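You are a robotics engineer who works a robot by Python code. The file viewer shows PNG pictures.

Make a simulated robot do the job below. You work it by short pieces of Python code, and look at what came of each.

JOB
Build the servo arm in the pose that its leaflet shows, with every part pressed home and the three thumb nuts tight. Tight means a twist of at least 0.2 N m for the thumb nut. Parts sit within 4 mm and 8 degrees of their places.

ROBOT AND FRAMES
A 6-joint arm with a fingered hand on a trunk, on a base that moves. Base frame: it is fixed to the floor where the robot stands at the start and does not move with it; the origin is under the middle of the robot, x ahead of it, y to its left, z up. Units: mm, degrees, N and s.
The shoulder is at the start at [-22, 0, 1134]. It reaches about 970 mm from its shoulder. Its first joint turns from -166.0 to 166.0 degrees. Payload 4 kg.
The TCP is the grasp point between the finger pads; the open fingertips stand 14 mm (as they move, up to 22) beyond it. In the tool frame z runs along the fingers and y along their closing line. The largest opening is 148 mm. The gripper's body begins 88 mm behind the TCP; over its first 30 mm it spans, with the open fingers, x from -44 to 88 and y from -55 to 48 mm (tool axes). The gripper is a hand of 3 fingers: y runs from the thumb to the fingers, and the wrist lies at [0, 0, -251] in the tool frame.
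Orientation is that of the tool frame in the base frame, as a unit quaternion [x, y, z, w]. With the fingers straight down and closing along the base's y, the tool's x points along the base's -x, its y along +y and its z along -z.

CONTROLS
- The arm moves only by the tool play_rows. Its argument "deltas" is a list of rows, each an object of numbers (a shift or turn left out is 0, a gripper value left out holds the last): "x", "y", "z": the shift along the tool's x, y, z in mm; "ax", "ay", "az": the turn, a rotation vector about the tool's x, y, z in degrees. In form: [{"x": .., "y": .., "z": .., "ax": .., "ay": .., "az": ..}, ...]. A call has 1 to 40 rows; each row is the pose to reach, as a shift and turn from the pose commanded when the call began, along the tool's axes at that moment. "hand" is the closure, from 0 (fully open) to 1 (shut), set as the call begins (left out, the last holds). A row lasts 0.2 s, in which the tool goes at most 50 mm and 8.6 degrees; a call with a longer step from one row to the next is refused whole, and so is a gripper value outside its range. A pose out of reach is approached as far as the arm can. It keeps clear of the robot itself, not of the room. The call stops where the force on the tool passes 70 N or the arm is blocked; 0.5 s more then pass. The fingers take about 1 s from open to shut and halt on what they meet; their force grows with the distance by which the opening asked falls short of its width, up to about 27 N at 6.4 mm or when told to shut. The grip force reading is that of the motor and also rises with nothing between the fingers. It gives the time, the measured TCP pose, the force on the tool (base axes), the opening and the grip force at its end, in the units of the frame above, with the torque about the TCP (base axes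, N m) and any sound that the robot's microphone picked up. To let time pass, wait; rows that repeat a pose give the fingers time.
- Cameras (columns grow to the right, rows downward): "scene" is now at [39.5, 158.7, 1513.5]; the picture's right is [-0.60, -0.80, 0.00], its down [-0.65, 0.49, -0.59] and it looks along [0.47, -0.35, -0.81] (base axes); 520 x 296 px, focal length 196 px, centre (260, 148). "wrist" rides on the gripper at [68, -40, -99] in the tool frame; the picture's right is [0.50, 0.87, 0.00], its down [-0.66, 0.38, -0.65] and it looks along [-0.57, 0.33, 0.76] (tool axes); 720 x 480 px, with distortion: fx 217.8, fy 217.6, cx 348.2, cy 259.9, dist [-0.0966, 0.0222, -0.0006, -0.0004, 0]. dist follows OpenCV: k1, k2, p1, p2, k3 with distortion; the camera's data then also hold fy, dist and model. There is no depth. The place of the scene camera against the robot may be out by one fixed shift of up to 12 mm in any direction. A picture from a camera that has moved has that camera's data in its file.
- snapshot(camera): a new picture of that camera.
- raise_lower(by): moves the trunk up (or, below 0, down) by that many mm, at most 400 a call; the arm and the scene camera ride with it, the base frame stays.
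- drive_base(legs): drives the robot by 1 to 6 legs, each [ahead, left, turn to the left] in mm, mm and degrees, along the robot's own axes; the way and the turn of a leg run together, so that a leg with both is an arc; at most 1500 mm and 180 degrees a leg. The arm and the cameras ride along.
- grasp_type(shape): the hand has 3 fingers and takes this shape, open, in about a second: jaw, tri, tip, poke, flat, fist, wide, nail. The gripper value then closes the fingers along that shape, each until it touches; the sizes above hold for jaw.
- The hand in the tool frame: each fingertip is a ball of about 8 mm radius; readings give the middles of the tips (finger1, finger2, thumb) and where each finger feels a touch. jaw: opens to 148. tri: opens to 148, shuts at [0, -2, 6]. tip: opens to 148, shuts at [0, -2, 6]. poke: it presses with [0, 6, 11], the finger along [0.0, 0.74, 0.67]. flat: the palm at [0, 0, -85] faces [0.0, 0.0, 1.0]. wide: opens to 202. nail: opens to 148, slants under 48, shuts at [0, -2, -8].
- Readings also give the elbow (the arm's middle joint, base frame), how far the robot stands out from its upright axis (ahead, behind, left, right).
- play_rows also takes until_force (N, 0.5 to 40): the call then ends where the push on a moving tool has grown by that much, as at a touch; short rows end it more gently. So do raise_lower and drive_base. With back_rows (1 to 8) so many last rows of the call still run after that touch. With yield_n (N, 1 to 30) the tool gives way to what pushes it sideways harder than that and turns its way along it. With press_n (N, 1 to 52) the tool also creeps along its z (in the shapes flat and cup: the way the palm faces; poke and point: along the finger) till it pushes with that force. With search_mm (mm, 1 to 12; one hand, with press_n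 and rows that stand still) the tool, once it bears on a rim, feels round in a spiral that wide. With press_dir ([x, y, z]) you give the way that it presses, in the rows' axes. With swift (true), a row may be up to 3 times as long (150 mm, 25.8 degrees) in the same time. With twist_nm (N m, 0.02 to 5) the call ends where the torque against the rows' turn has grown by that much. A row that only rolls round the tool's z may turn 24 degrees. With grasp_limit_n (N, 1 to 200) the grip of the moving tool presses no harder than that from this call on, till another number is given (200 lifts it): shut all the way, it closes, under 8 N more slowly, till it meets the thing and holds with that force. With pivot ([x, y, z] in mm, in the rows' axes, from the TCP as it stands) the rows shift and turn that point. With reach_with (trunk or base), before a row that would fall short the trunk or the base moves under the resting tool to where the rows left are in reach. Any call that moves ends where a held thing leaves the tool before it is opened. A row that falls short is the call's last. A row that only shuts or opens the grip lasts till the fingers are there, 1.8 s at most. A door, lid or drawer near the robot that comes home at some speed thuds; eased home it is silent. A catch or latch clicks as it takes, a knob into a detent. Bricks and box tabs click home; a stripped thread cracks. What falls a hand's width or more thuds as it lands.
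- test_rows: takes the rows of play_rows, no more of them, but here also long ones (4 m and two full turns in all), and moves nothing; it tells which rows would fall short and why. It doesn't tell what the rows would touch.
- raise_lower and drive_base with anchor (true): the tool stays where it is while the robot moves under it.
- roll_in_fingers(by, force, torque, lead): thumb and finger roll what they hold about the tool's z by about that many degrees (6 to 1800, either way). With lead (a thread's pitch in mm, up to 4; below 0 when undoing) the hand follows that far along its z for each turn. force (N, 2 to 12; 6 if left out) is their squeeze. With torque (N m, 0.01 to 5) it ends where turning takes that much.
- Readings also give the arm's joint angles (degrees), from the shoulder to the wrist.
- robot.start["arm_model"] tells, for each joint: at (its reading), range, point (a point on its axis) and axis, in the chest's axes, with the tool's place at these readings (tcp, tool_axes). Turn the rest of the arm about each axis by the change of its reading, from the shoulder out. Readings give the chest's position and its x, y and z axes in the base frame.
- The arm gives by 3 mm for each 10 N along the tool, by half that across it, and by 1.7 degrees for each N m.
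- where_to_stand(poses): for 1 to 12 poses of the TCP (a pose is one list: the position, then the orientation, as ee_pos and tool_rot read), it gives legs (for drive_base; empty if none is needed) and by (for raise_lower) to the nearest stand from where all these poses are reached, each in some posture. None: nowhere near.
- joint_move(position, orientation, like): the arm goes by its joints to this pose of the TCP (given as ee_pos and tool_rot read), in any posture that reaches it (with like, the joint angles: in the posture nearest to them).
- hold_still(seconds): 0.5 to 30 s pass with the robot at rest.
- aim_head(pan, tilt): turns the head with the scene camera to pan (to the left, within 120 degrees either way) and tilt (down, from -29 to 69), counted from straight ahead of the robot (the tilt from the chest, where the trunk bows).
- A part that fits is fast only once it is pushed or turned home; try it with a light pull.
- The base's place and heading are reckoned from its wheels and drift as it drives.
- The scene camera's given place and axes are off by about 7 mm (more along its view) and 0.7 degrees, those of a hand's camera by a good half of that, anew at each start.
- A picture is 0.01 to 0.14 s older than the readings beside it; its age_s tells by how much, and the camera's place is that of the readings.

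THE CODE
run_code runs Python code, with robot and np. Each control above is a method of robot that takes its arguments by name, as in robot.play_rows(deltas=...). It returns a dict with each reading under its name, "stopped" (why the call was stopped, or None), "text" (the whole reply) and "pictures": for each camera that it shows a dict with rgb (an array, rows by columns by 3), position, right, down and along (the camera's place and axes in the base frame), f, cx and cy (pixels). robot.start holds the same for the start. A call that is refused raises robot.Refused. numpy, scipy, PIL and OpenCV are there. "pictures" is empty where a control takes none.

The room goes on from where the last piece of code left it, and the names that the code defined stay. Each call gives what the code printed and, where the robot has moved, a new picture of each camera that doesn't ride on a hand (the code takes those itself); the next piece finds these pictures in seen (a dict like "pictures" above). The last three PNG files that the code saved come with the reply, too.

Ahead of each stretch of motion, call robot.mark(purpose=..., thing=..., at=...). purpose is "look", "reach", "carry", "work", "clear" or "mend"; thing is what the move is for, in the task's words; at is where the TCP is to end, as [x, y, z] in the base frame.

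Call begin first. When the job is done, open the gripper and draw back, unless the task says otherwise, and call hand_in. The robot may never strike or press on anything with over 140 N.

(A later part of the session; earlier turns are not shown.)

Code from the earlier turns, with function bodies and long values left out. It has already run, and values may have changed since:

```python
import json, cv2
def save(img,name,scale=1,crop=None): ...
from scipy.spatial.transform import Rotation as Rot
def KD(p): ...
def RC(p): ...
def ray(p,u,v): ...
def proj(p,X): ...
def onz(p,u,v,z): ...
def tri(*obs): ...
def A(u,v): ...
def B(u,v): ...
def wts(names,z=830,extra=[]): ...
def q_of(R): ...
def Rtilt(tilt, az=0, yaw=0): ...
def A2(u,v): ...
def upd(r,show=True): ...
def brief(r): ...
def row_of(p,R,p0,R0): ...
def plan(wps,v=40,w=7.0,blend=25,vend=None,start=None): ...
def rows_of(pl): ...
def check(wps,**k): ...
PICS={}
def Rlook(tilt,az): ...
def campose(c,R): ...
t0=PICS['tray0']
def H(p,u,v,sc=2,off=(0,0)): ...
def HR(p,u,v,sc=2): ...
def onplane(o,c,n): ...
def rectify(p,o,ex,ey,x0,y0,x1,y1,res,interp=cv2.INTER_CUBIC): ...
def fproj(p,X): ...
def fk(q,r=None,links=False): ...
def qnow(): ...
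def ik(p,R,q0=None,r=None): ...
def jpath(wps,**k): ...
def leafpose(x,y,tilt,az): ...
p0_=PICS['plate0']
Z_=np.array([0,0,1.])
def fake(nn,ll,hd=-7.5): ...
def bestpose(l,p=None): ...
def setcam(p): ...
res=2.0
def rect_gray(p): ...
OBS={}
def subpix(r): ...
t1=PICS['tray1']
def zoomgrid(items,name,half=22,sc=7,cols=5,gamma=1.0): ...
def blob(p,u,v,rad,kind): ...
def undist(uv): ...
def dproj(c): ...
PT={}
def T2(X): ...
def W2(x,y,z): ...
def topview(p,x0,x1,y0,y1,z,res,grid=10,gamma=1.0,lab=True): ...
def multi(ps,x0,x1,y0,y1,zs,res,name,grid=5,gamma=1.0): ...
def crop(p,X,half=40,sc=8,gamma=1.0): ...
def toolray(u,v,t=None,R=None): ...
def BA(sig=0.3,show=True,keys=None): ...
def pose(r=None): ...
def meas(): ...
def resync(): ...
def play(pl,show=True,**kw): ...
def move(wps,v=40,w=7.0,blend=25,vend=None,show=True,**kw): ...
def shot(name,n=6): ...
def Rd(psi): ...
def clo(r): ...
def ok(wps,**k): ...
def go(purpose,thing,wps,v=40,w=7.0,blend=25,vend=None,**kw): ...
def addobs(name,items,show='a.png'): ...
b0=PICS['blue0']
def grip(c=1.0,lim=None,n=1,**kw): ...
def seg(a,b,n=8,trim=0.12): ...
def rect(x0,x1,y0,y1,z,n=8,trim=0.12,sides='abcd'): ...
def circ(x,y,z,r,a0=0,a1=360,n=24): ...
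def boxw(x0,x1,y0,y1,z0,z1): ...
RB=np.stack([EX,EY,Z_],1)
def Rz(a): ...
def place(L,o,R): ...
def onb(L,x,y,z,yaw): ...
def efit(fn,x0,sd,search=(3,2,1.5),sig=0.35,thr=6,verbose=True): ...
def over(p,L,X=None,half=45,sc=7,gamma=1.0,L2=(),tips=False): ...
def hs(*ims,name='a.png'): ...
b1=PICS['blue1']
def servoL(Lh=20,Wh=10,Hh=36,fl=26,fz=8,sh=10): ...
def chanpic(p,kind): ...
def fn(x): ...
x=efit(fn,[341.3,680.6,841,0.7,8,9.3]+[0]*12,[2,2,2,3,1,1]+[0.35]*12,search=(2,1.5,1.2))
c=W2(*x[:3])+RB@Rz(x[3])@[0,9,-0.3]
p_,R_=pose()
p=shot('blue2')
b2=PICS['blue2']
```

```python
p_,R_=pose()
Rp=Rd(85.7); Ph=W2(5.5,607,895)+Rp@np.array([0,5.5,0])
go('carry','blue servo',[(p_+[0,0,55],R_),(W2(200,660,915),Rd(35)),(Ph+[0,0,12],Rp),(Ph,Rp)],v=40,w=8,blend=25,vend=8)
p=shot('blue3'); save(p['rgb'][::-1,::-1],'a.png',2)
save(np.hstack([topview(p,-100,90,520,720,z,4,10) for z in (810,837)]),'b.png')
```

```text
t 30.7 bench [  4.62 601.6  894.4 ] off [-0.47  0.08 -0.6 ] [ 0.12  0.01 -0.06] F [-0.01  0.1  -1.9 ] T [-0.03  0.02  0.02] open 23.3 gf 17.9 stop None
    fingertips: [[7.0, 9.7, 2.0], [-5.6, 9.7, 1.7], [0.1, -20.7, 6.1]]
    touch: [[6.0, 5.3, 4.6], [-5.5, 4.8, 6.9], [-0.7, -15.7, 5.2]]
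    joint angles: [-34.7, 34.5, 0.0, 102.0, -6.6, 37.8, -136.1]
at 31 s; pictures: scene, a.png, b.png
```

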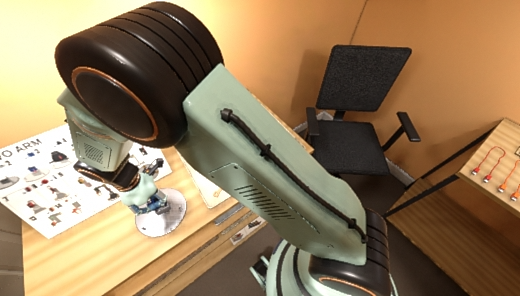

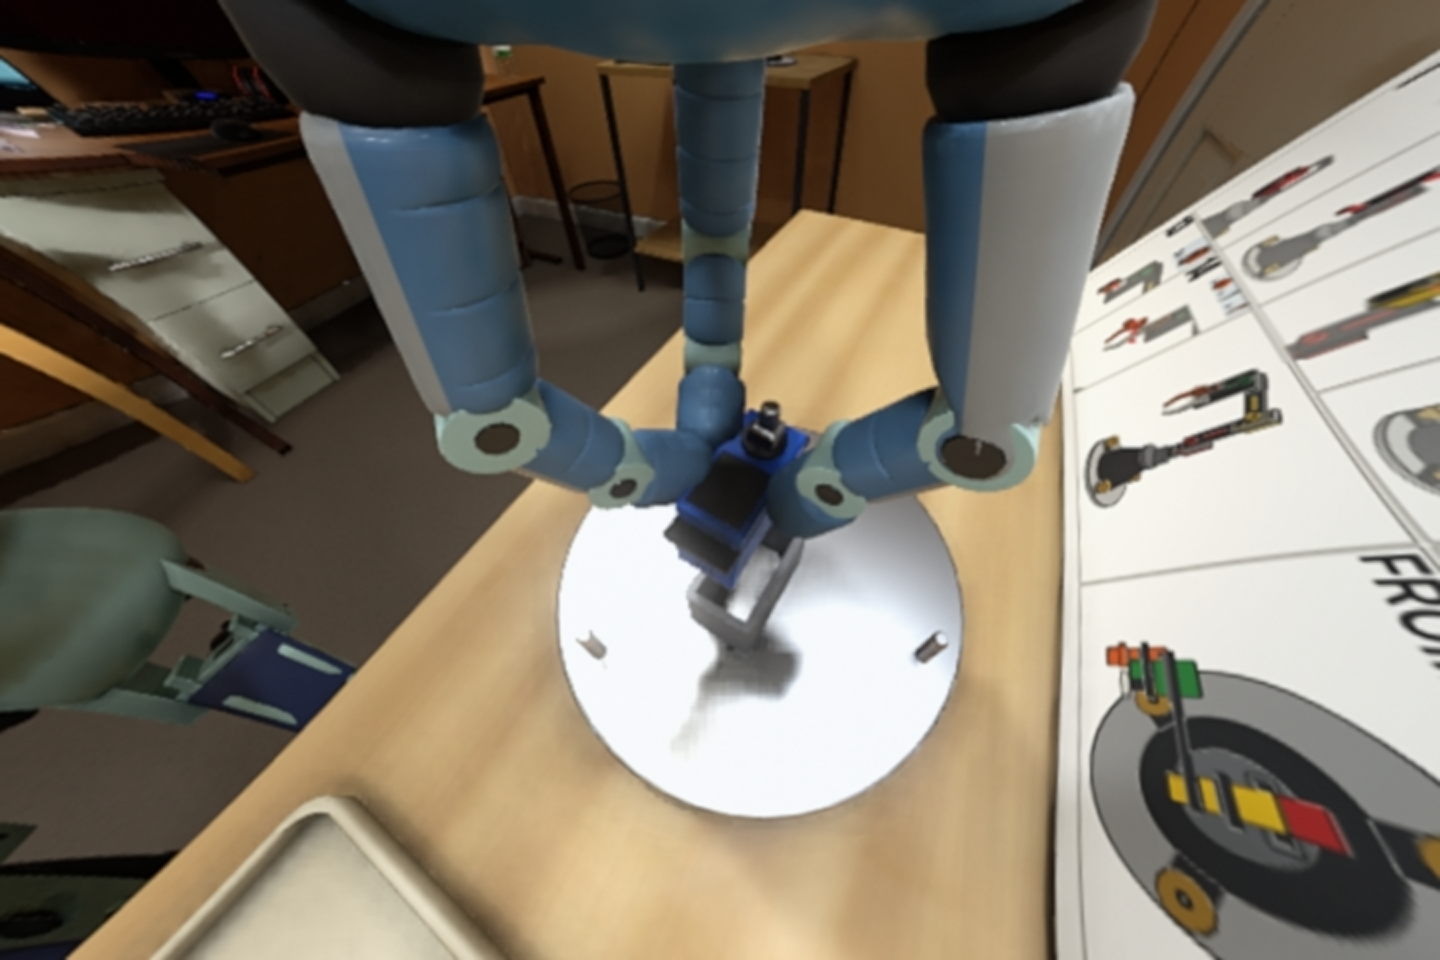

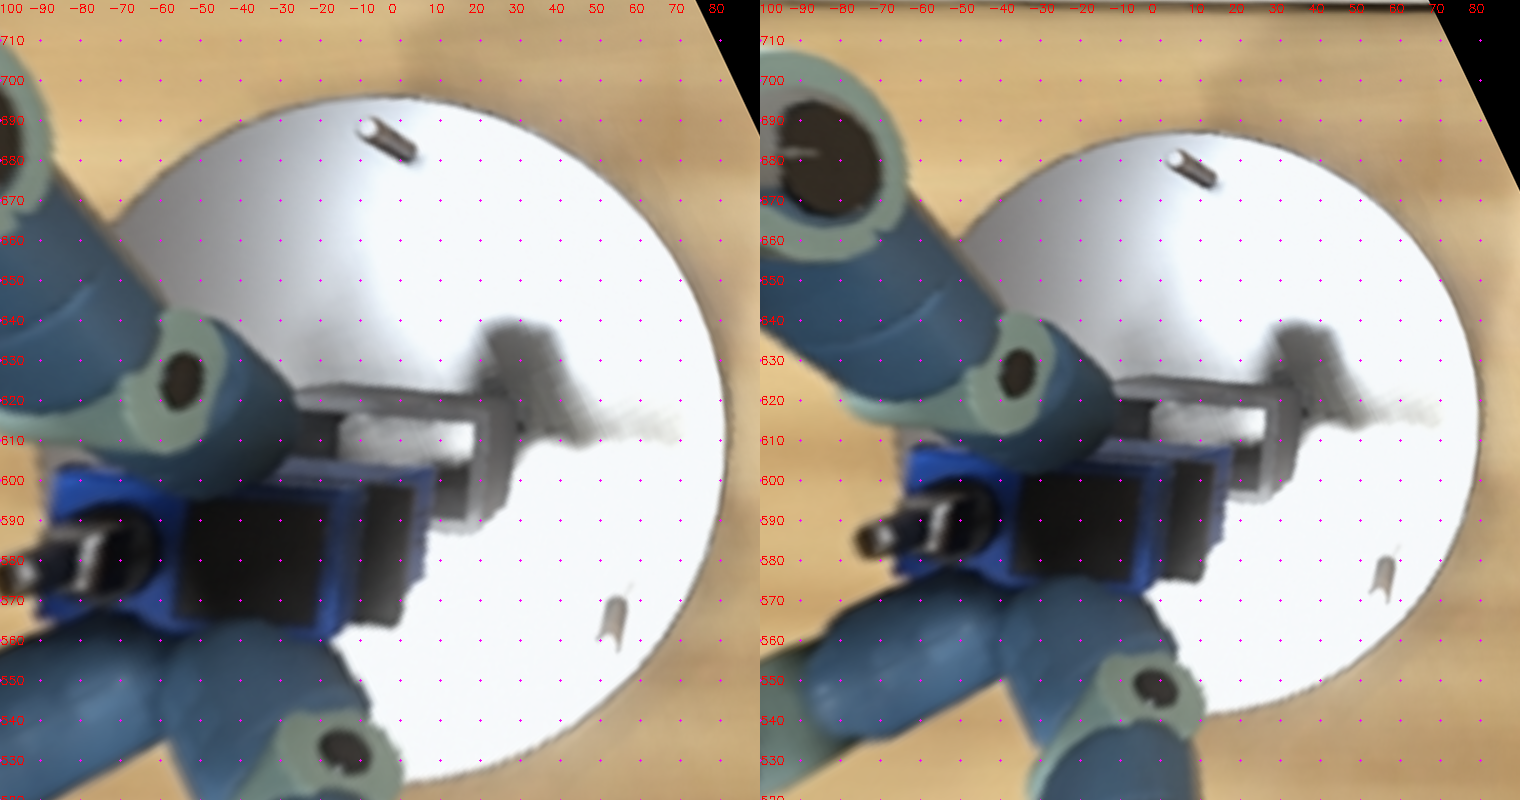

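```python
b3=PICS['blue3']
lf=[k for k in PT if k.startswith('lf')]; XL=np.array([PT[k] for k in lf]); xy=np.array([[float(a) for a in k[2:].split('_')] for k in lf])/res
cL=XL.mean(0); nL=np.linalg.svd(XL-cL)[2][2]; nL*=-np.sign(nL[0]); exL=np.cross(Z_,nL); exL/=np.linalg.norm(exL); eyL=np.cross(exL,nL); print(T2(cL),T2(nL)*100,T2(exL)*100,T2(eyL)*100,((XL-cL)@nL).std())
def addleaf(name,thr=0.88,refs=('L5','L4','L2','L3','L1')):
    p=PICS[name];cnt=0;offs=[]
    def patch(q,X,h):
        a=np.arange(-h,h+1)/2.;G=X+a[None,:,None]*exL+a[:,None,None]*eyL
        uv=fproj(q,G.reshape(-1,3)).reshape(len(a),len(a),2).astype(np.float32)
        if uv.min()<3 or uv[...,0].max()>716 or uv[...,1].max()>476: return None
        return cv2.GaussianBlur(cv2.remap(q['f32'].mean(2),uv[...,0],uv[...,1],cv2.INTER_CUBIC),(0,0),1.5)
    for k in lf:
        ref=[r for r in refs if r in OBS[k]]
        if not ref: continue
        o,d=ray(PICS[ref[0]],*OBS[k][ref[0]]); X=o+d*((cL-o)@nL)/(d@nL)
        T=patch(PICS[ref[0]],X,15);S=patch(p,X,24)
        if T is None or S is None: continue
        m=subpix(cv2.matchTemplate(S,T,cv2.TM_CCOEFF_NORMED))
        if m and m[0]>thr:
            OBS[k][name]=fproj(p,X+(m[1]-9)/2*exL+(m[2]-9)/2*eyL)[0];offs.append(OBS[k][name]-fproj(p,PT[k])[0])
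    print(name,len(offs),np.mean(offs,0) if offs else '')
addleaf('blue3');addleaf('plate0',0.8)
z=BA()
def fn(x):
    out=[]
    for p,arcs in((b3,[(-70,130)]),(t0,[(75,160)]),(p0_,[(160,340)])):
        out.append((p,onb([circ(0,0,0,x[3],a,b,30) for a,b in arcs],*x[:3],0)))
    return out
xp=efit(fn,[-4,609,810,86],[3,3,4,3])
hs(*[over(p,L,W2(*xp[:3]),half=125,sc=2) for p,L in fn(xp)])
```

```text
[-113.57  817.99  951.08] [ -0.02 -86.54  50.11] [100.    -0.02   0.  ] [ -0.01 -50.11 -86.54] 0.1899113997407848
blue3 8 [-3.42 -2.61]
plate0 40 [-0.05 -0.22]
cam t [ 62.57 -40.63 -93.71] lat -3.9 +- [0.31 0.31 0.43] rot [ 0.07 -0.01  0.07] +- [0.07 0.04 0.04] base [-1.99 -2.46 -0.23] cost 93.2
  L1 [ 0.36 -0.27 -0.18 -0.02 -0.    0.04] rms 0.11 51
  L2 [ 0.14 -0.65 -0.14  0.06 -0.04  0.02] rms 0.11 62
  L3 [-0.47  0.25 -0.08 -0.01 -0.02 -0.06] rms 0.11 67
  L4 [ 0.11  0.19  0.55 -0.1  -0.01 -0.  ] rms 0.15 66
  L5 [ 0.1  -0.11 -0.27 -0.01 -0.01 -0.  ] rms 0.1 48
  blue0 [ 0.34 -0.21  0.32  0.01  0.01 -0.04] rms 0.25 6
  blue3 [-0.18  0.06  0.13 -0.   -0.    0.02] rms 0.18 8
  leaf0 [-0.33  0.35 -0.15  0.04  0.01  0.  ] rms 0.1 117
  plate0 [-0.1   0.12 -0.07  0.01  0.01  0.01] rms 0.33 45
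  tray0 [ 0.19  0.12  0.14  0.04  0.05 -0.01] rms 0.18 103
  tray1 [-0.16  0.15 -0.23 -0.01 -0.    0.01] rms 0.3 8
fit [ -5.16 610.33 809.84  86.35] +- [0.12 0.09 0.25 0.12] n 82 / 90 rms px 0.27
at 31 s; pictures: a.png
```

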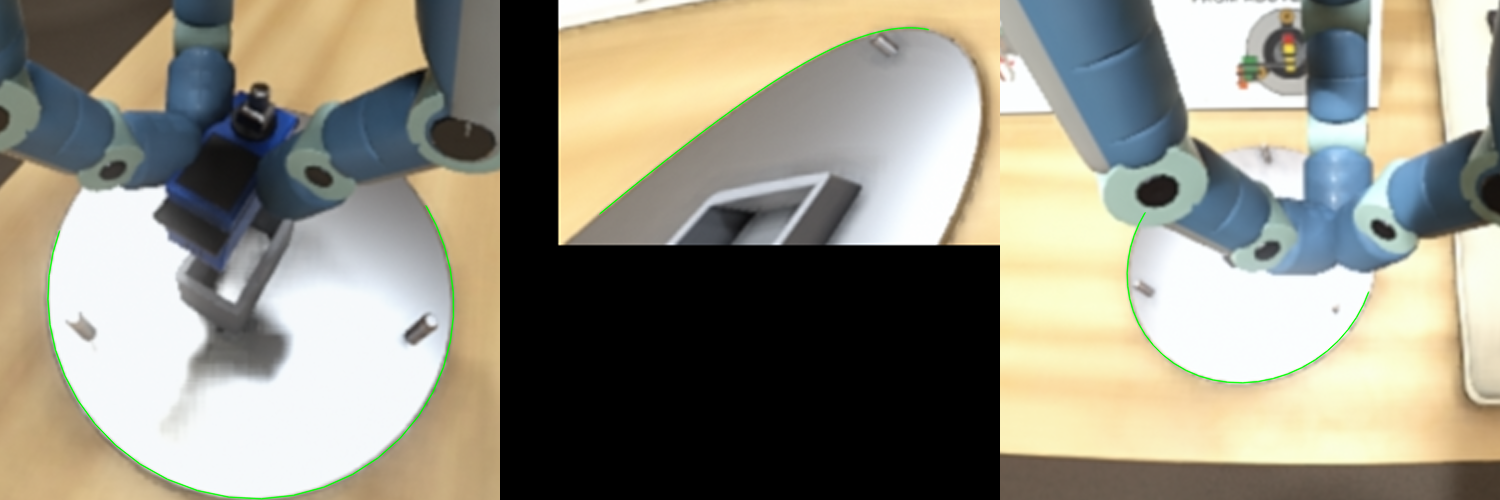

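```python
XL=np.array([PT[k] for k in lf]);cL=XL.mean(0); nL=np.linalg.svd(XL-cL)[2][2]; nL*=-np.sign(nL[0]); exL=np.cross(Z_,nL); exL/=np.linalg.norm(exL); eyL=np.cross(exL,nL)
addleaf('blue3',0.8); z=BA(show=False)
xp=efit(fn,xp,[3,3,4,3])
def plateL(yaw=-5,rs=72,hs_=22,ph=27,po=(23.5,13.5),pi=(20.5,10.5),px=10):
    L=[]
    for a in (90,210,330):
        x,y=rs*np.cos(np.radians(a)),rs*np.sin(np.radians(a)); L+=[circ(x,y,0,2.5),circ(x,y,hs_,2.5)]
    L+=boxw(px-po[0],px+po[0],-po[1],po[1],0,ph)+rect(px-pi[0],px+pi[0],-pi[1],pi[1],ph,2,0)
    return onb(L,*xp[:3],yaw)
Lp=plateL()
hs(over(b3,Lp,half=110,sc=5),over(b0,Lp,half=90,sc=3))
hs(over(t0,Lp,W2(0,640,820),half=75,sc=5),over(p0_,Lp,half=75,sc=5),name='b.png')
```

```text
blue3 32 [-0.38 -0.09]
cam t [ 62.57 -40.66 -93.84] lat -3.93 +- [0.3  0.31 0.41] rot [ 0.11 -0.01  0.07] +- [0.05 0.04 0.04] base [-1.91 -2.34 -0.3 ] cost 97.3
fit [ -4.95 610.48 810.26  86.21] +- [0.12 0.08 0.25 0.12] n 84 / 90 rms px 0.28
at 31 s; pictures: a.png, b.png
```

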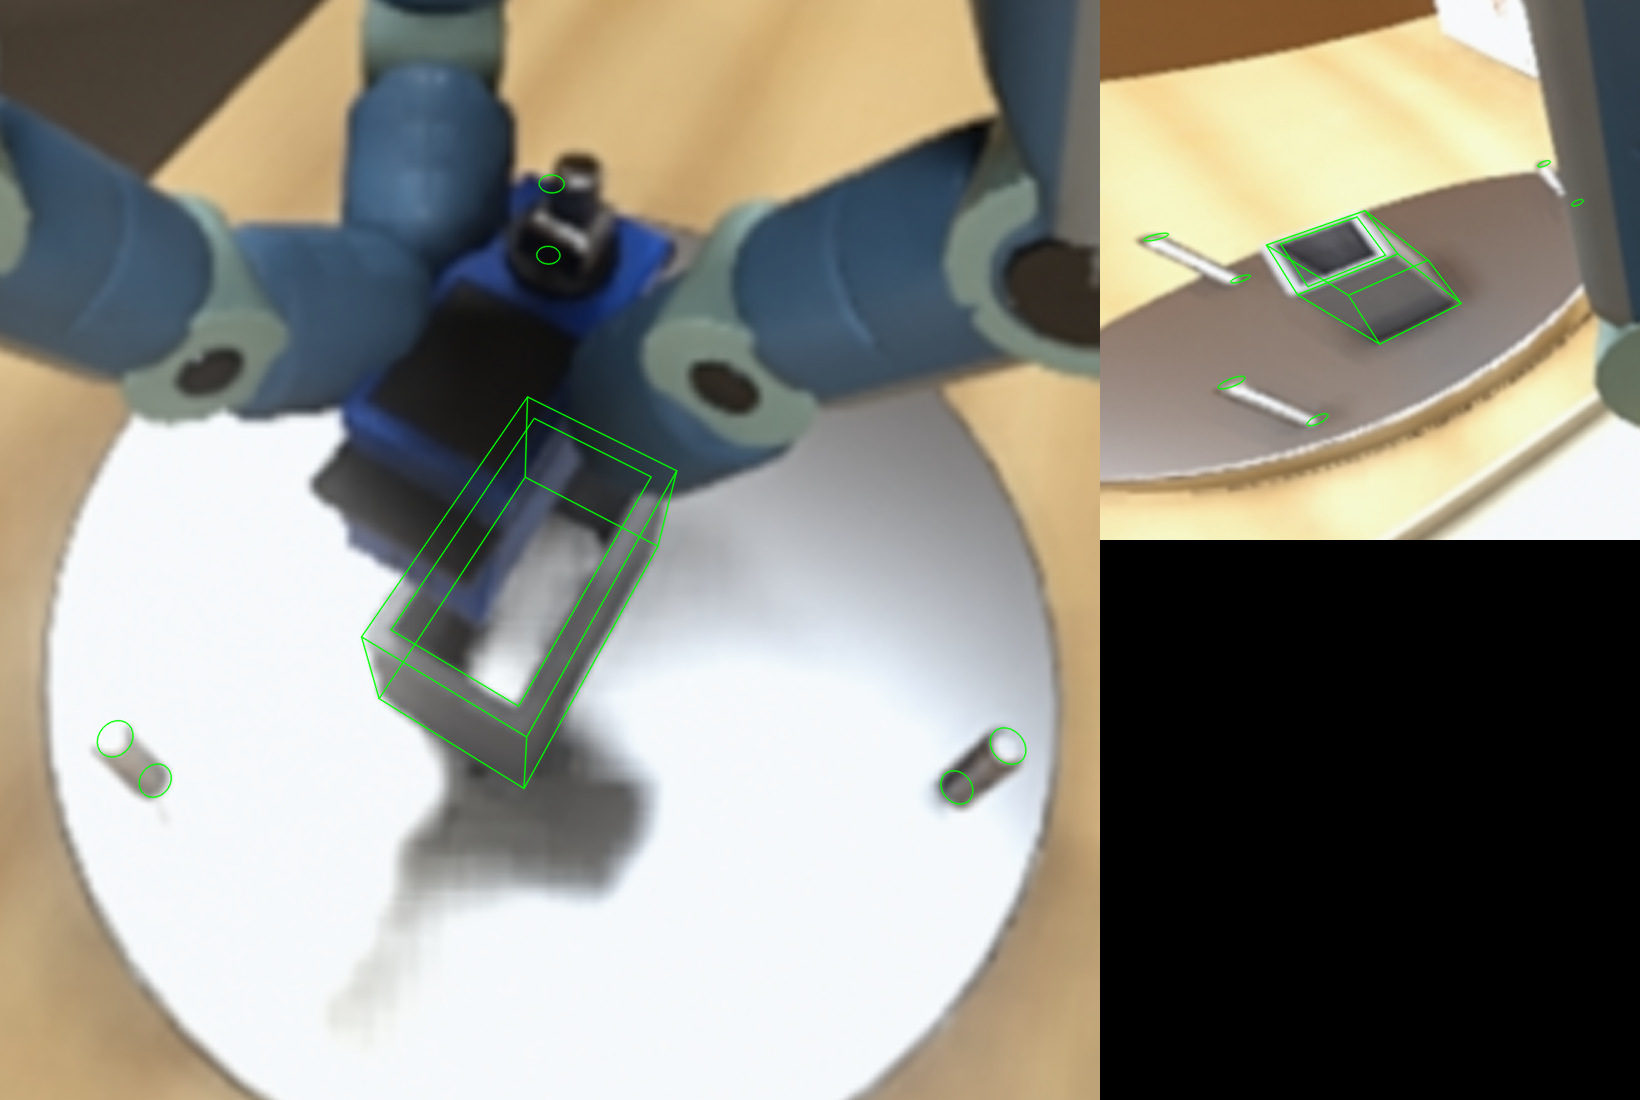

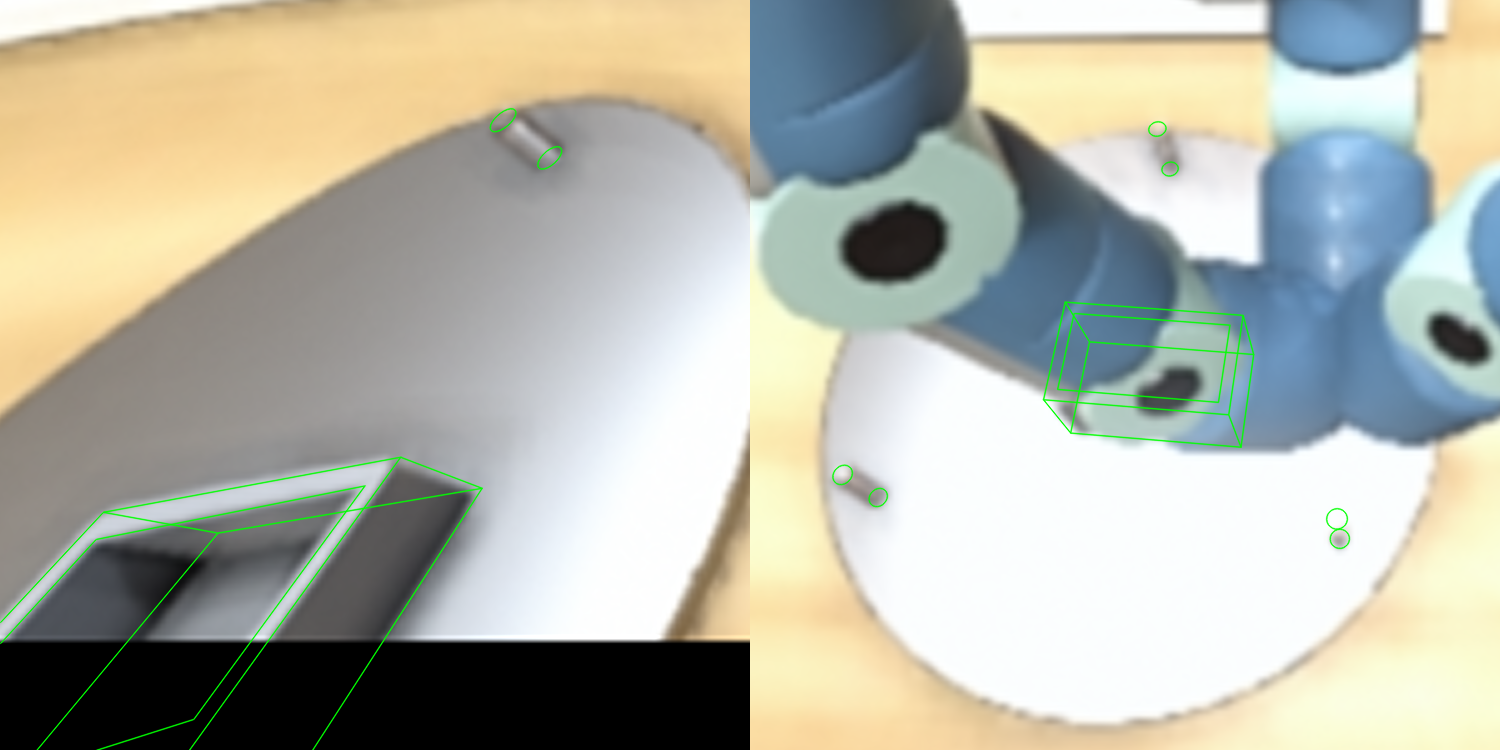

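```python
YAW=-5.0; MC=W2(xp[0],xp[1],810.2); RM=RB@Rz(YAW)
def MW(x,y,z): return MC+RM@np.array([x,y,z],float)
def WM(X): return (np.array(X)-MC)@RM
# servo frame in the tool: its +y is the tool's -x, its z the tool's -z
R_st=np.array([[0,-1,0],[-1,0,0],[0,0,-1.]])
def inhand(p,x,R0): return p['tcp']+p['R']@np.array(x[:3]),p['R']@Rot.from_rotvec(x[3:6],degrees=True).as_matrix()@R0
for p in (b1,b2,b3):
    def fn2(x):
        o,R=inhand(p,x,R_st)
        L=rect(-7.55,7.55,-18.3,0.1,0.4,sides='abcd' if p is b1 else 'ac')+([] if p is b1 else [seg((7.55,-18.3,.4),(7.55,-9,.4)),seg((-7.55,-8,.4),(-7.55,0,.4),4)])
        L+=[seg((-10,-20,-x[6]),(10,-20,-x[6])),seg((10,-20,-x[6]),(10,-2,-x[6])),seg((10,-20,-x[6]),(10,-20,-25),4,0.2)][:2]
        return [(chanpic(p,'b'),place(L,o,R))]
    x=efit(fn2,[1.2 if p is b1 else 0,-5.5,0.5 if p is b1 else 1,0,0,0,36.5],[2,2,.3,3,3,3,0.3],search=(2.5,1.5,1.2)); p['xh']=x
hs(*[over(p,place(servoL(Hh=36.5,fl=25.5),*inhand(p,p['xh'],R_st)),half=50,sc=5,gamma=0.7) for p in (b1,b2,b3)])
```

```text
fit [ 1.4  -5.85  0.31 -1.19 -0.65  0.52 36.51] +- [0.13 0.12 0.23 0.18 0.22 0.42 0.3 ] n 48 / 48 rms px 0.14
fit [-0.49 -6.08  0.52 -7.06 -0.18 -0.97 36.6 ] +- [0.14 0.14 0.25 0.18 0.22 0.47 0.3 ] n 43 / 44 rms px 0.18
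fit [-0.46 -5.87  0.45 -7.01 -0.07 -1.72 36.63] +- [0.14 0.15 0.26 0.17 0.23 0.46 0.3 ] n 44 / 44 rms px 0.21
at 31 s; pictures: a.png
```

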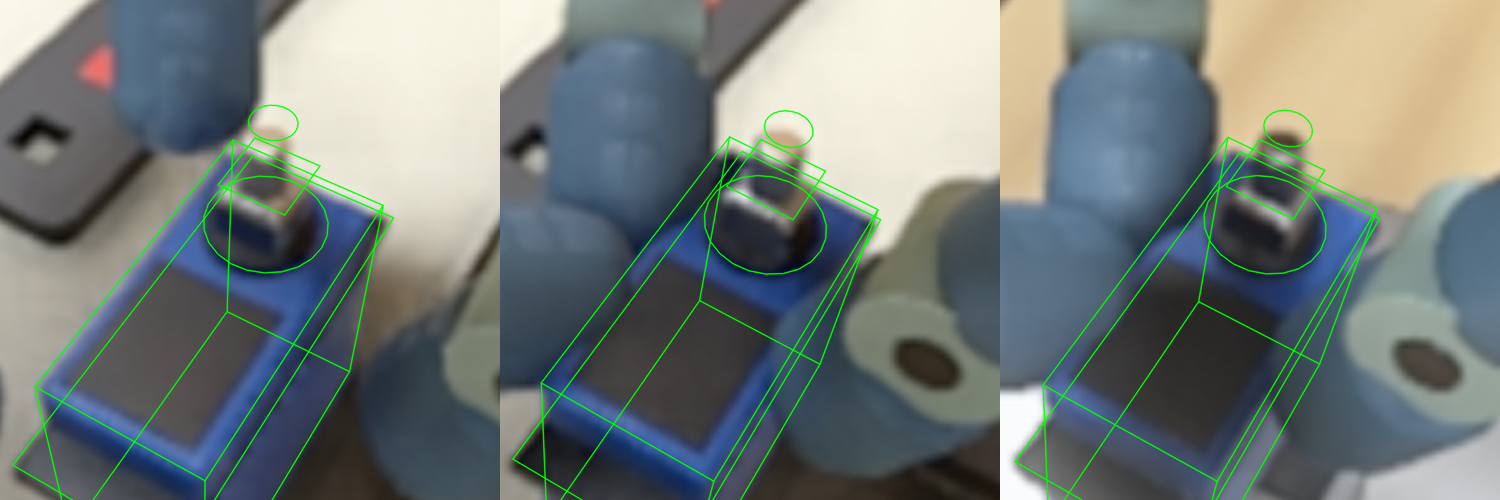

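```python
hs(*[over(p,place(servoL(Hh=36.5,fl=25.5),*inhand(p,p['xh'],R_st)),X=p['tcp']+p['R']@[3,-5,12],half=58,sc=6.5,gamma=0.7) for p in (b1,b3)])
hs(*[over(p,[],X=p['tcp']+p['R']@[3,-5,12],half=58,sc=6.5,gamma=0.6) for p in (b1,b3)],name='b.png')
```

```text
at 31 s; pictures: a.png, b.png
```

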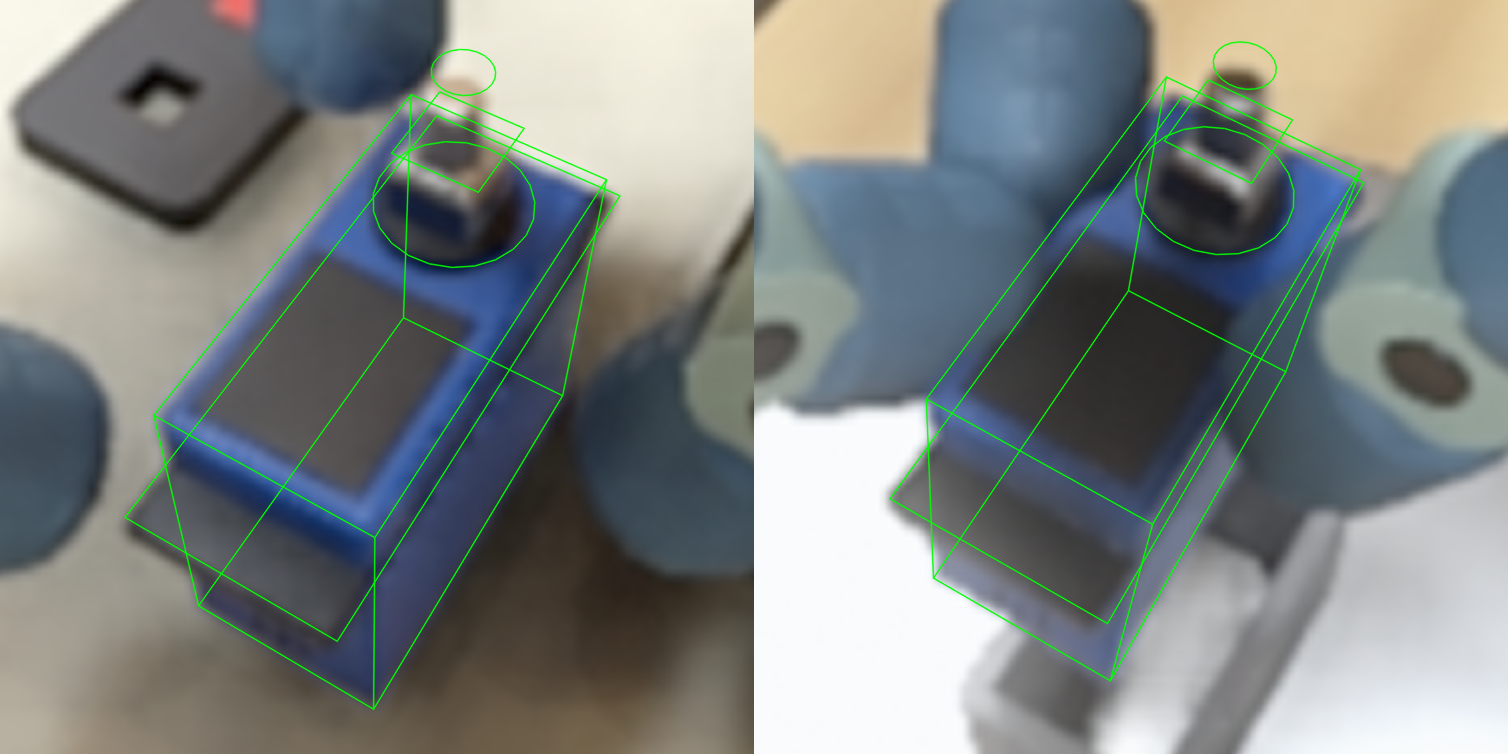

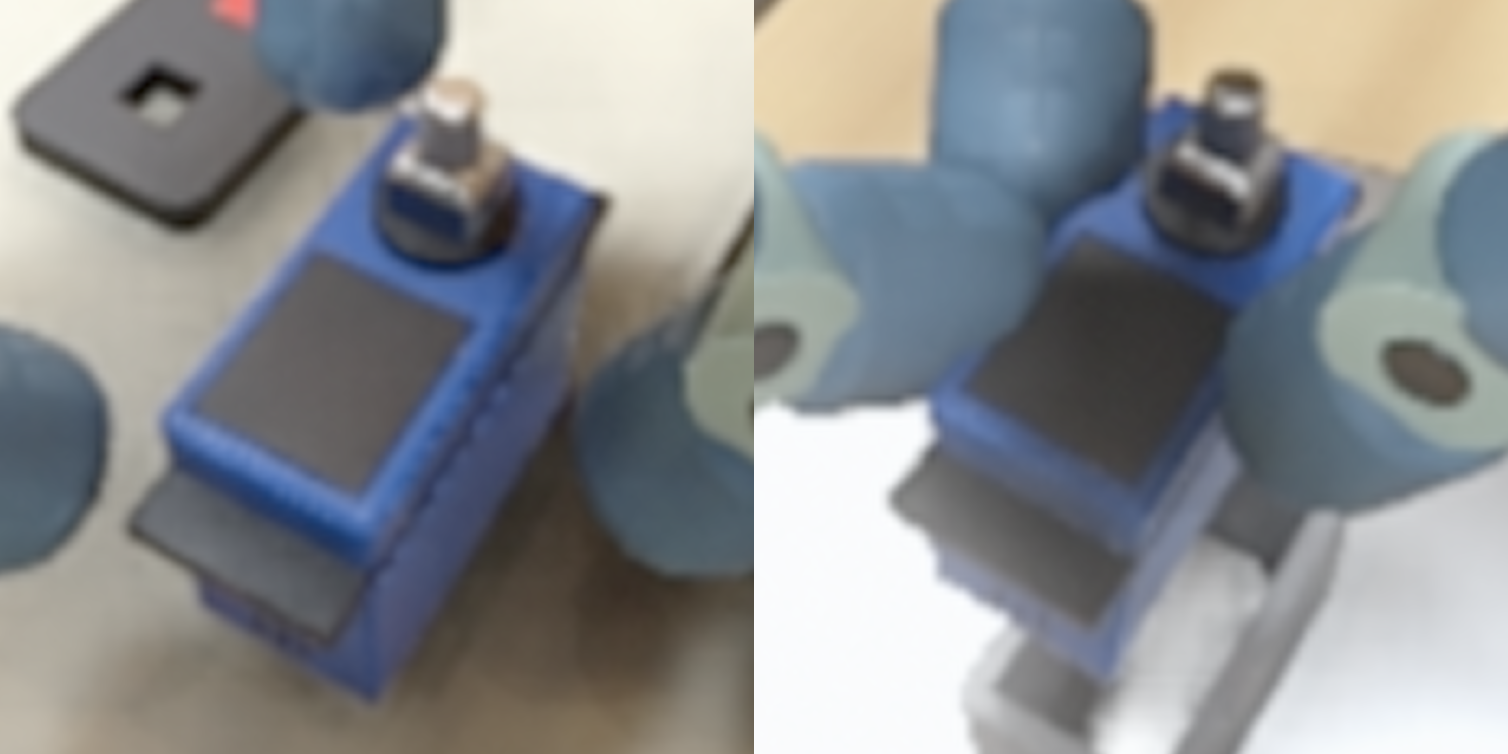

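```python
def tool_for(o,R,xh,R0):
    """tool pose that puts the held part's frame at o,R"""
    Rh=Rot.from_rotvec(xh[3:6],degrees=True).as_matrix()@R0; Rt=R@Rh.T; return o-Rt@np.array(xh[:3]),Rt
XH=np.array([-0.5,-5.6,0.45,-5.8,0.5,-1.8]); Rs=RM@Rz(90)
go('carry','blue servo',[tool_for(MW(10,0,67),Rs,XH,R_st)],v=12,w=4,vend=4)
p=shot('blue4')
Lp=plateL()
hs(over(p,Lp[6:],X=MW(10,0,35),half=58,sc=6.5,gamma=0.7,L2=place(servoL(Hh=37,fl=25.5),*inhand(p,XH,R_st))),over(p,[],X=MW(10,0,35),half=58,sc=6.5,gamma=0.7))
o,R=inhand(p,XH,R_st); print('bottom in model',WM(o+R@[0,0,-37]))
```

```text
t 32.0 bench [  4.81 603.65 878.26] off [-0.03 -0.32  1.18] [-0.07  0.23  0.17] F [-0.13  0.19 -1.5 ] T [-0.01  0.05  0.02] open 23.2 gf 17.9 stop None
    fingertips: [[7.0, 9.7, 2.0], [-5.6, 9.7, 1.7], [0.1, -20.7, 6.1]]
    touch: [[6.1, 4.4, 5.4], [-5.2, 5.1, 6.2], [-0.8, -16.2, 5.0]]
    joint angles: [-35.9, 34.7, 0.0, 106.1, -15.0, 29.5, -125.2]
bottom in model [ 9.95 -0.55 31.09]
at 32 s; pictures: scene, a.png
```

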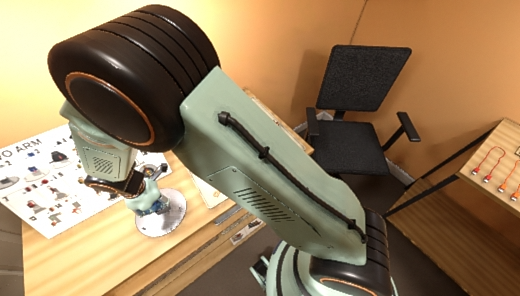

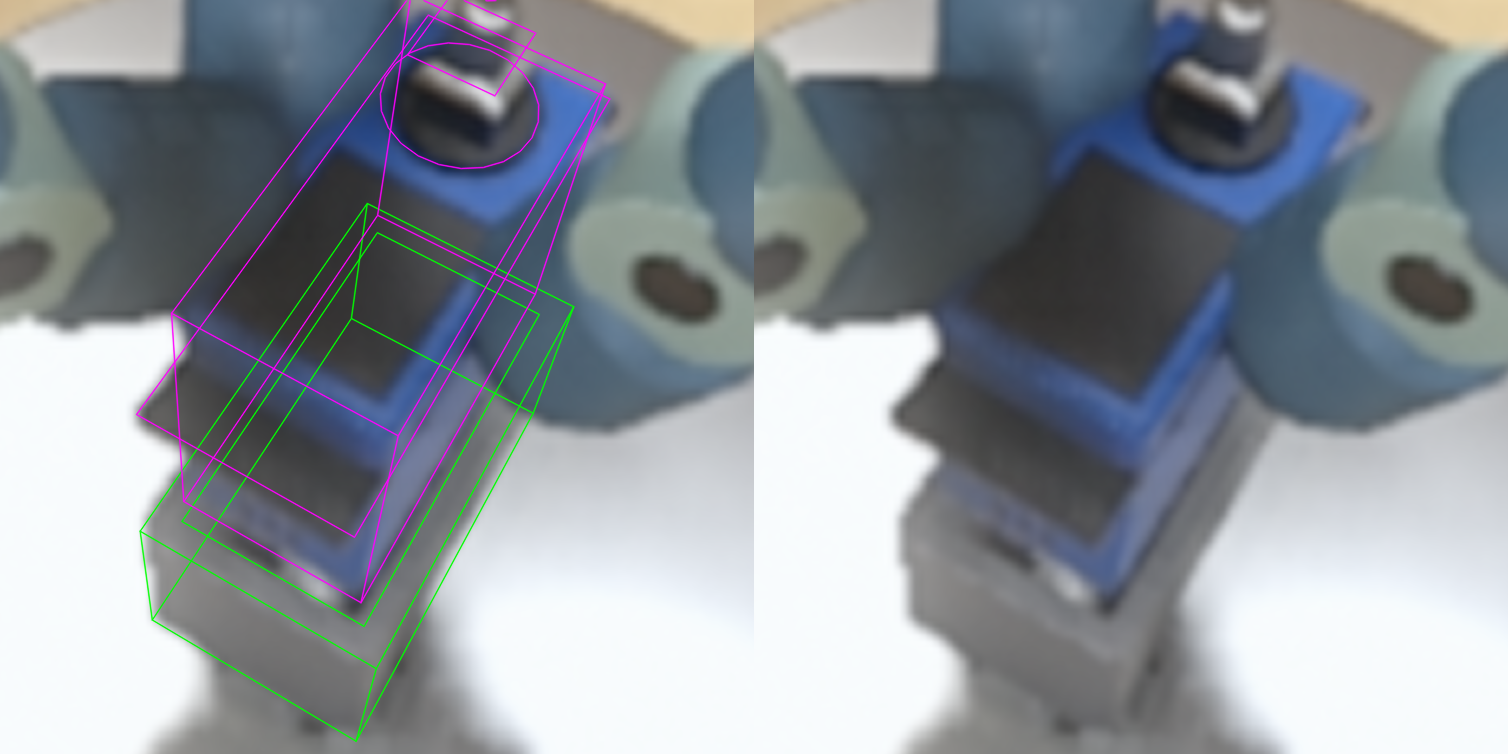

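```python
def line(d,step,**kw):
    p_,R_=pose(); d=np.array(d,float); n=int(np.ceil(np.linalg.norm(d)/step))
    return play([(p_+d*(i+1)/n,R_) for i in range(n)],**kw)
def held(XH,R0,pt=(0,0,0)):
    p_,R_=meas(); o,R=inhand({'tcp':p_,'R':R_},XH,R0); return WM(o+R@np.array(pt,float))
robot.mark(purpose='work',thing='blue servo',at=list(tool_for(MW(10,0,37),Rs,XH,R_st)[0]))
r=line([0,0,-33],3,until_force=7)
print('top in model',held(XH,R_st))
p=shot('blue5');hs(over(p,Lp[6:],X=MW(10,0,30),half=68,sc=5.5,gamma=0.7),over(p,[],X=MW(10,0,30),half=68,sc=5.5,gamma=0.7))
```

```text
t 35.0 bench [  5.03 603.41 846.97] off [ 0.2  -0.5   2.65] [-0.05  0.18  0.16] F [-0.93 -0.63  1.2 ] T [0.03 0.03 0.  ] open 23.4 gf 18.2 stop stopped in row 11: the force on the tool changed by as much as was asked; the commanded pose now lies on the row's line, as far along as the tool got
    fingertips: [[7.0, 9.7, 2.0], [-5.4, 9.9, 0.6], [-0.4, -20.0, 6.8]]
    touch: [[5.7, 4.6, 5.3], [-4.0, 5.8, 5.5], [-0.2, -14.9, 4.6]]
    joint angles: [-35.7, 38.3, 0.0, 105.9, -16.7, 26.2, -123.5]
    heard: snap
    stopped in row 11: the force on the tool changed by as much as was asked; the commanded pose now lies on the row's line, as far along as the tool got
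top in model [10.22 -0.55 36.88]
at 35 s; pictures: scene, a.png
```

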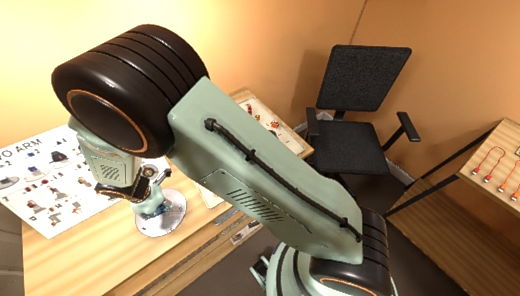

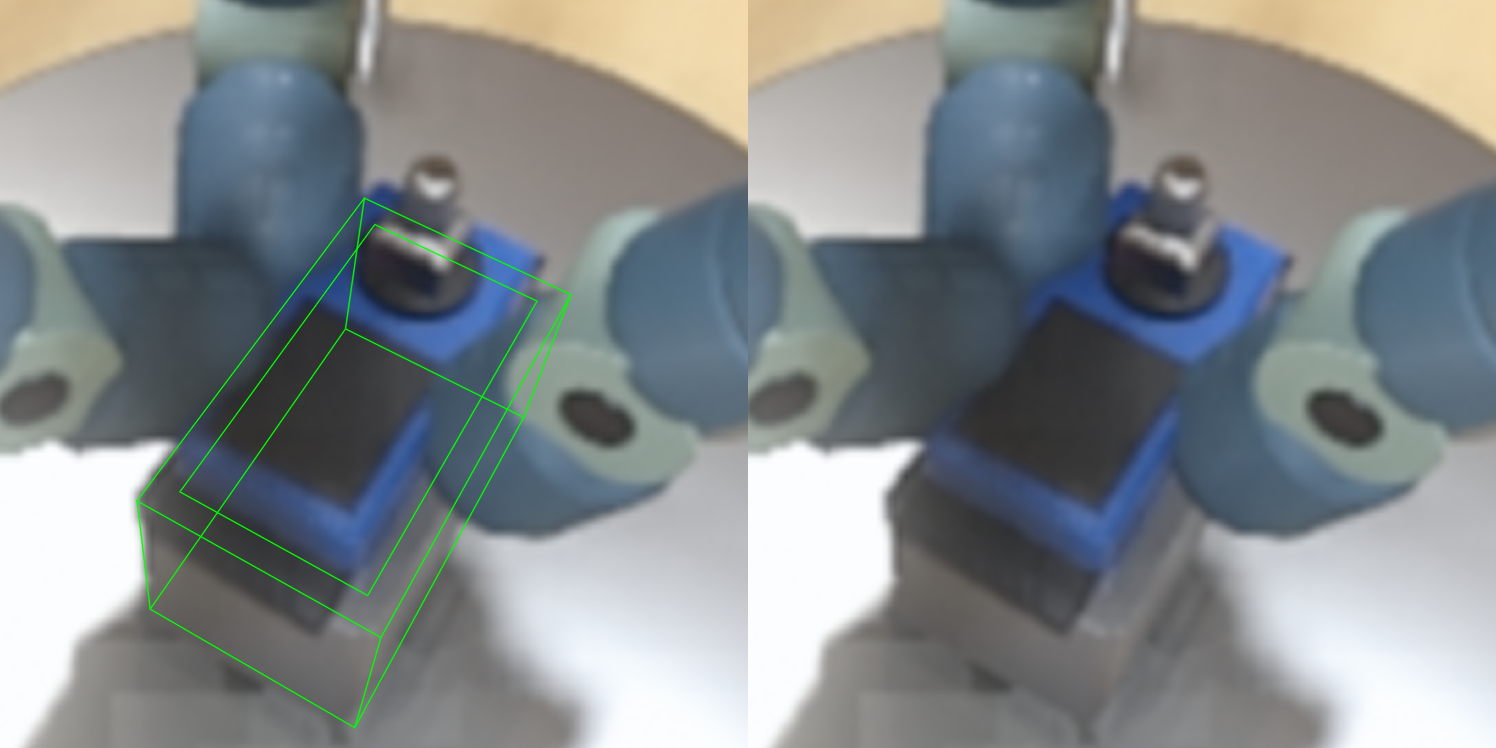

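```python
r=line([0,0,3],1,until_force=4)
print('top in model',held(XH,R_st))
p=shot('blue6');hs(over(p,Lp[6:],X=MW(10,0,30),half=68,sc=5.5,gamma=0.7,L2=place(servoL(Hh=37,fl=25.5),MW(10,0,37),Rs)),over(p,[],X=MW(10,0,30),half=68,sc=5.5,gamma=0.7))
```

```text
t 36.2 bench [  5.03 603.51 847.05] off [-0.    0.1  -2.91] [ 0. -0.  0.] F [-0.77 -1.82 -0.3 ] T [0.02 0.01 0.02] open 23.4 gf 17.8 stop stopped in row 3: the force on the tool changed by as much as was asked; the commanded pose now lies on the row's line, as far along as the tool got
    fingertips: [[6.6, 9.7, 1.3], [-5.4, 9.9, 0.6], [-0.4, -20.0, 6.8]]
    touch: [[5.3, 5.3, 5.4], [-4.0, 5.9, 6.7], [0.1, -16.0, 5.4]]
    joint angles: [-35.7, 38.3, 0.0, 105.9, -16.7, 26.2, -123.5]
    stopped in row 3: the force on the tool changed by as much as was asked; the commanded pose now lies on the row's line, as far along as the tool got
top in model [10.21 -0.45 36.97]
at 36 s; pictures: scene, a.png
```

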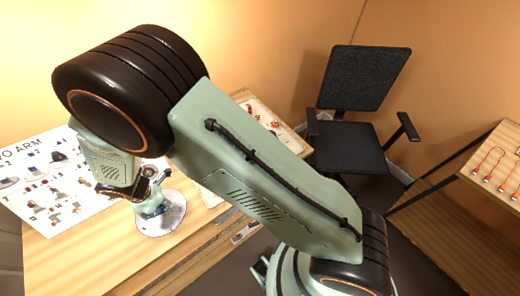

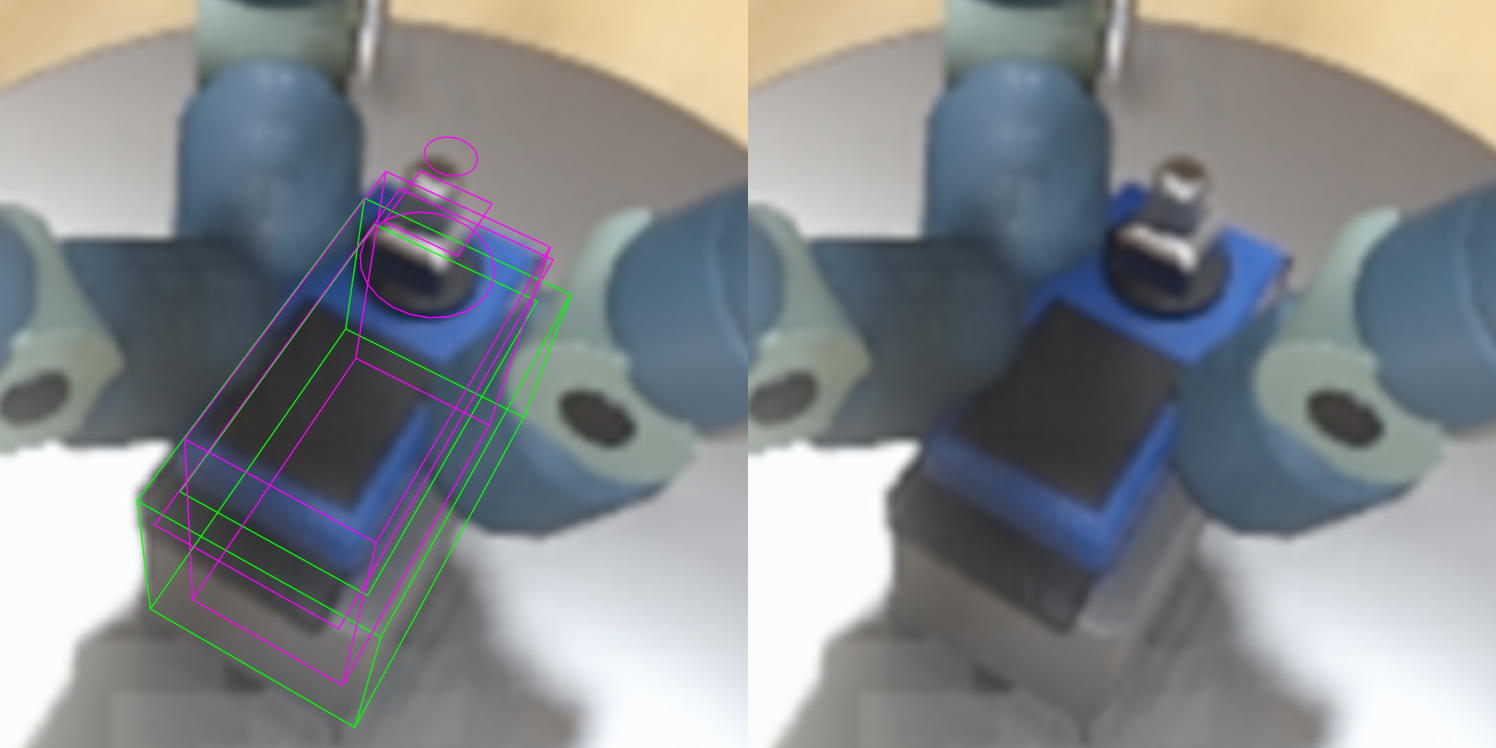

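```python
def fn(x):
    out=[]
    for p in (t0,t1):
        out.append((p,onb([circ(0,0,x[2],x[3],0,360,40),circ(0,0,x[2],x[4],0,360,20)],x[0],x[1],0,0)))
    return out
print(T2(tri(H(t0,290,226),HR(t1,927,851))[0]))
X=T2(tri(H(t0,290,226),HR(t1,927,851))[0])
xc=efit(fn,[X[0],X[1],X[2],28,8.5],[3,3,4,3,2])
def coneL(yaw,zt,prof):
    L=[circ(0,0,z,r,0,360,40) for z,r in prof]
    for a in (0,120,240):
        Ra=Rz(yaw+a); L+=[l@Ra.T for l in [circ(72,0,zt,3)]+rect(50,82,-11,11,zt,2,0)]
    return L
prof=[(xc[2],xc[3]),(860,37),(840,44.5),(820,49),(805,50)]
Lc=onb(coneL(179,808,prof),xc[0],xc[1],0,0)
hs(over(t0,Lc,half=100,sc=3.8,gamma=0.6),over(t1,Lc,half=100,sc=3.8,gamma=0.6))
hs(over(p0_,Lc,half=90,sc=4,gamma=0.6),over(p0_,[],W2(xc[0],xc[1],840),half=90,sc=4,gamma=0.5),name='b.png')
save(rectify(PICS['L1'],cL,exL,eyL,-70,-135,70,-25,10),'c.png')
```

```text
[485.25 607.52 876.33]
fit [484.47 609.87 877.9   28.87   8.58] +- [0.08 0.05 0.11 0.05 0.06] n 110 / 120 rms px 0.26
at 36 s; pictures: a.png, b.png, c.png
```

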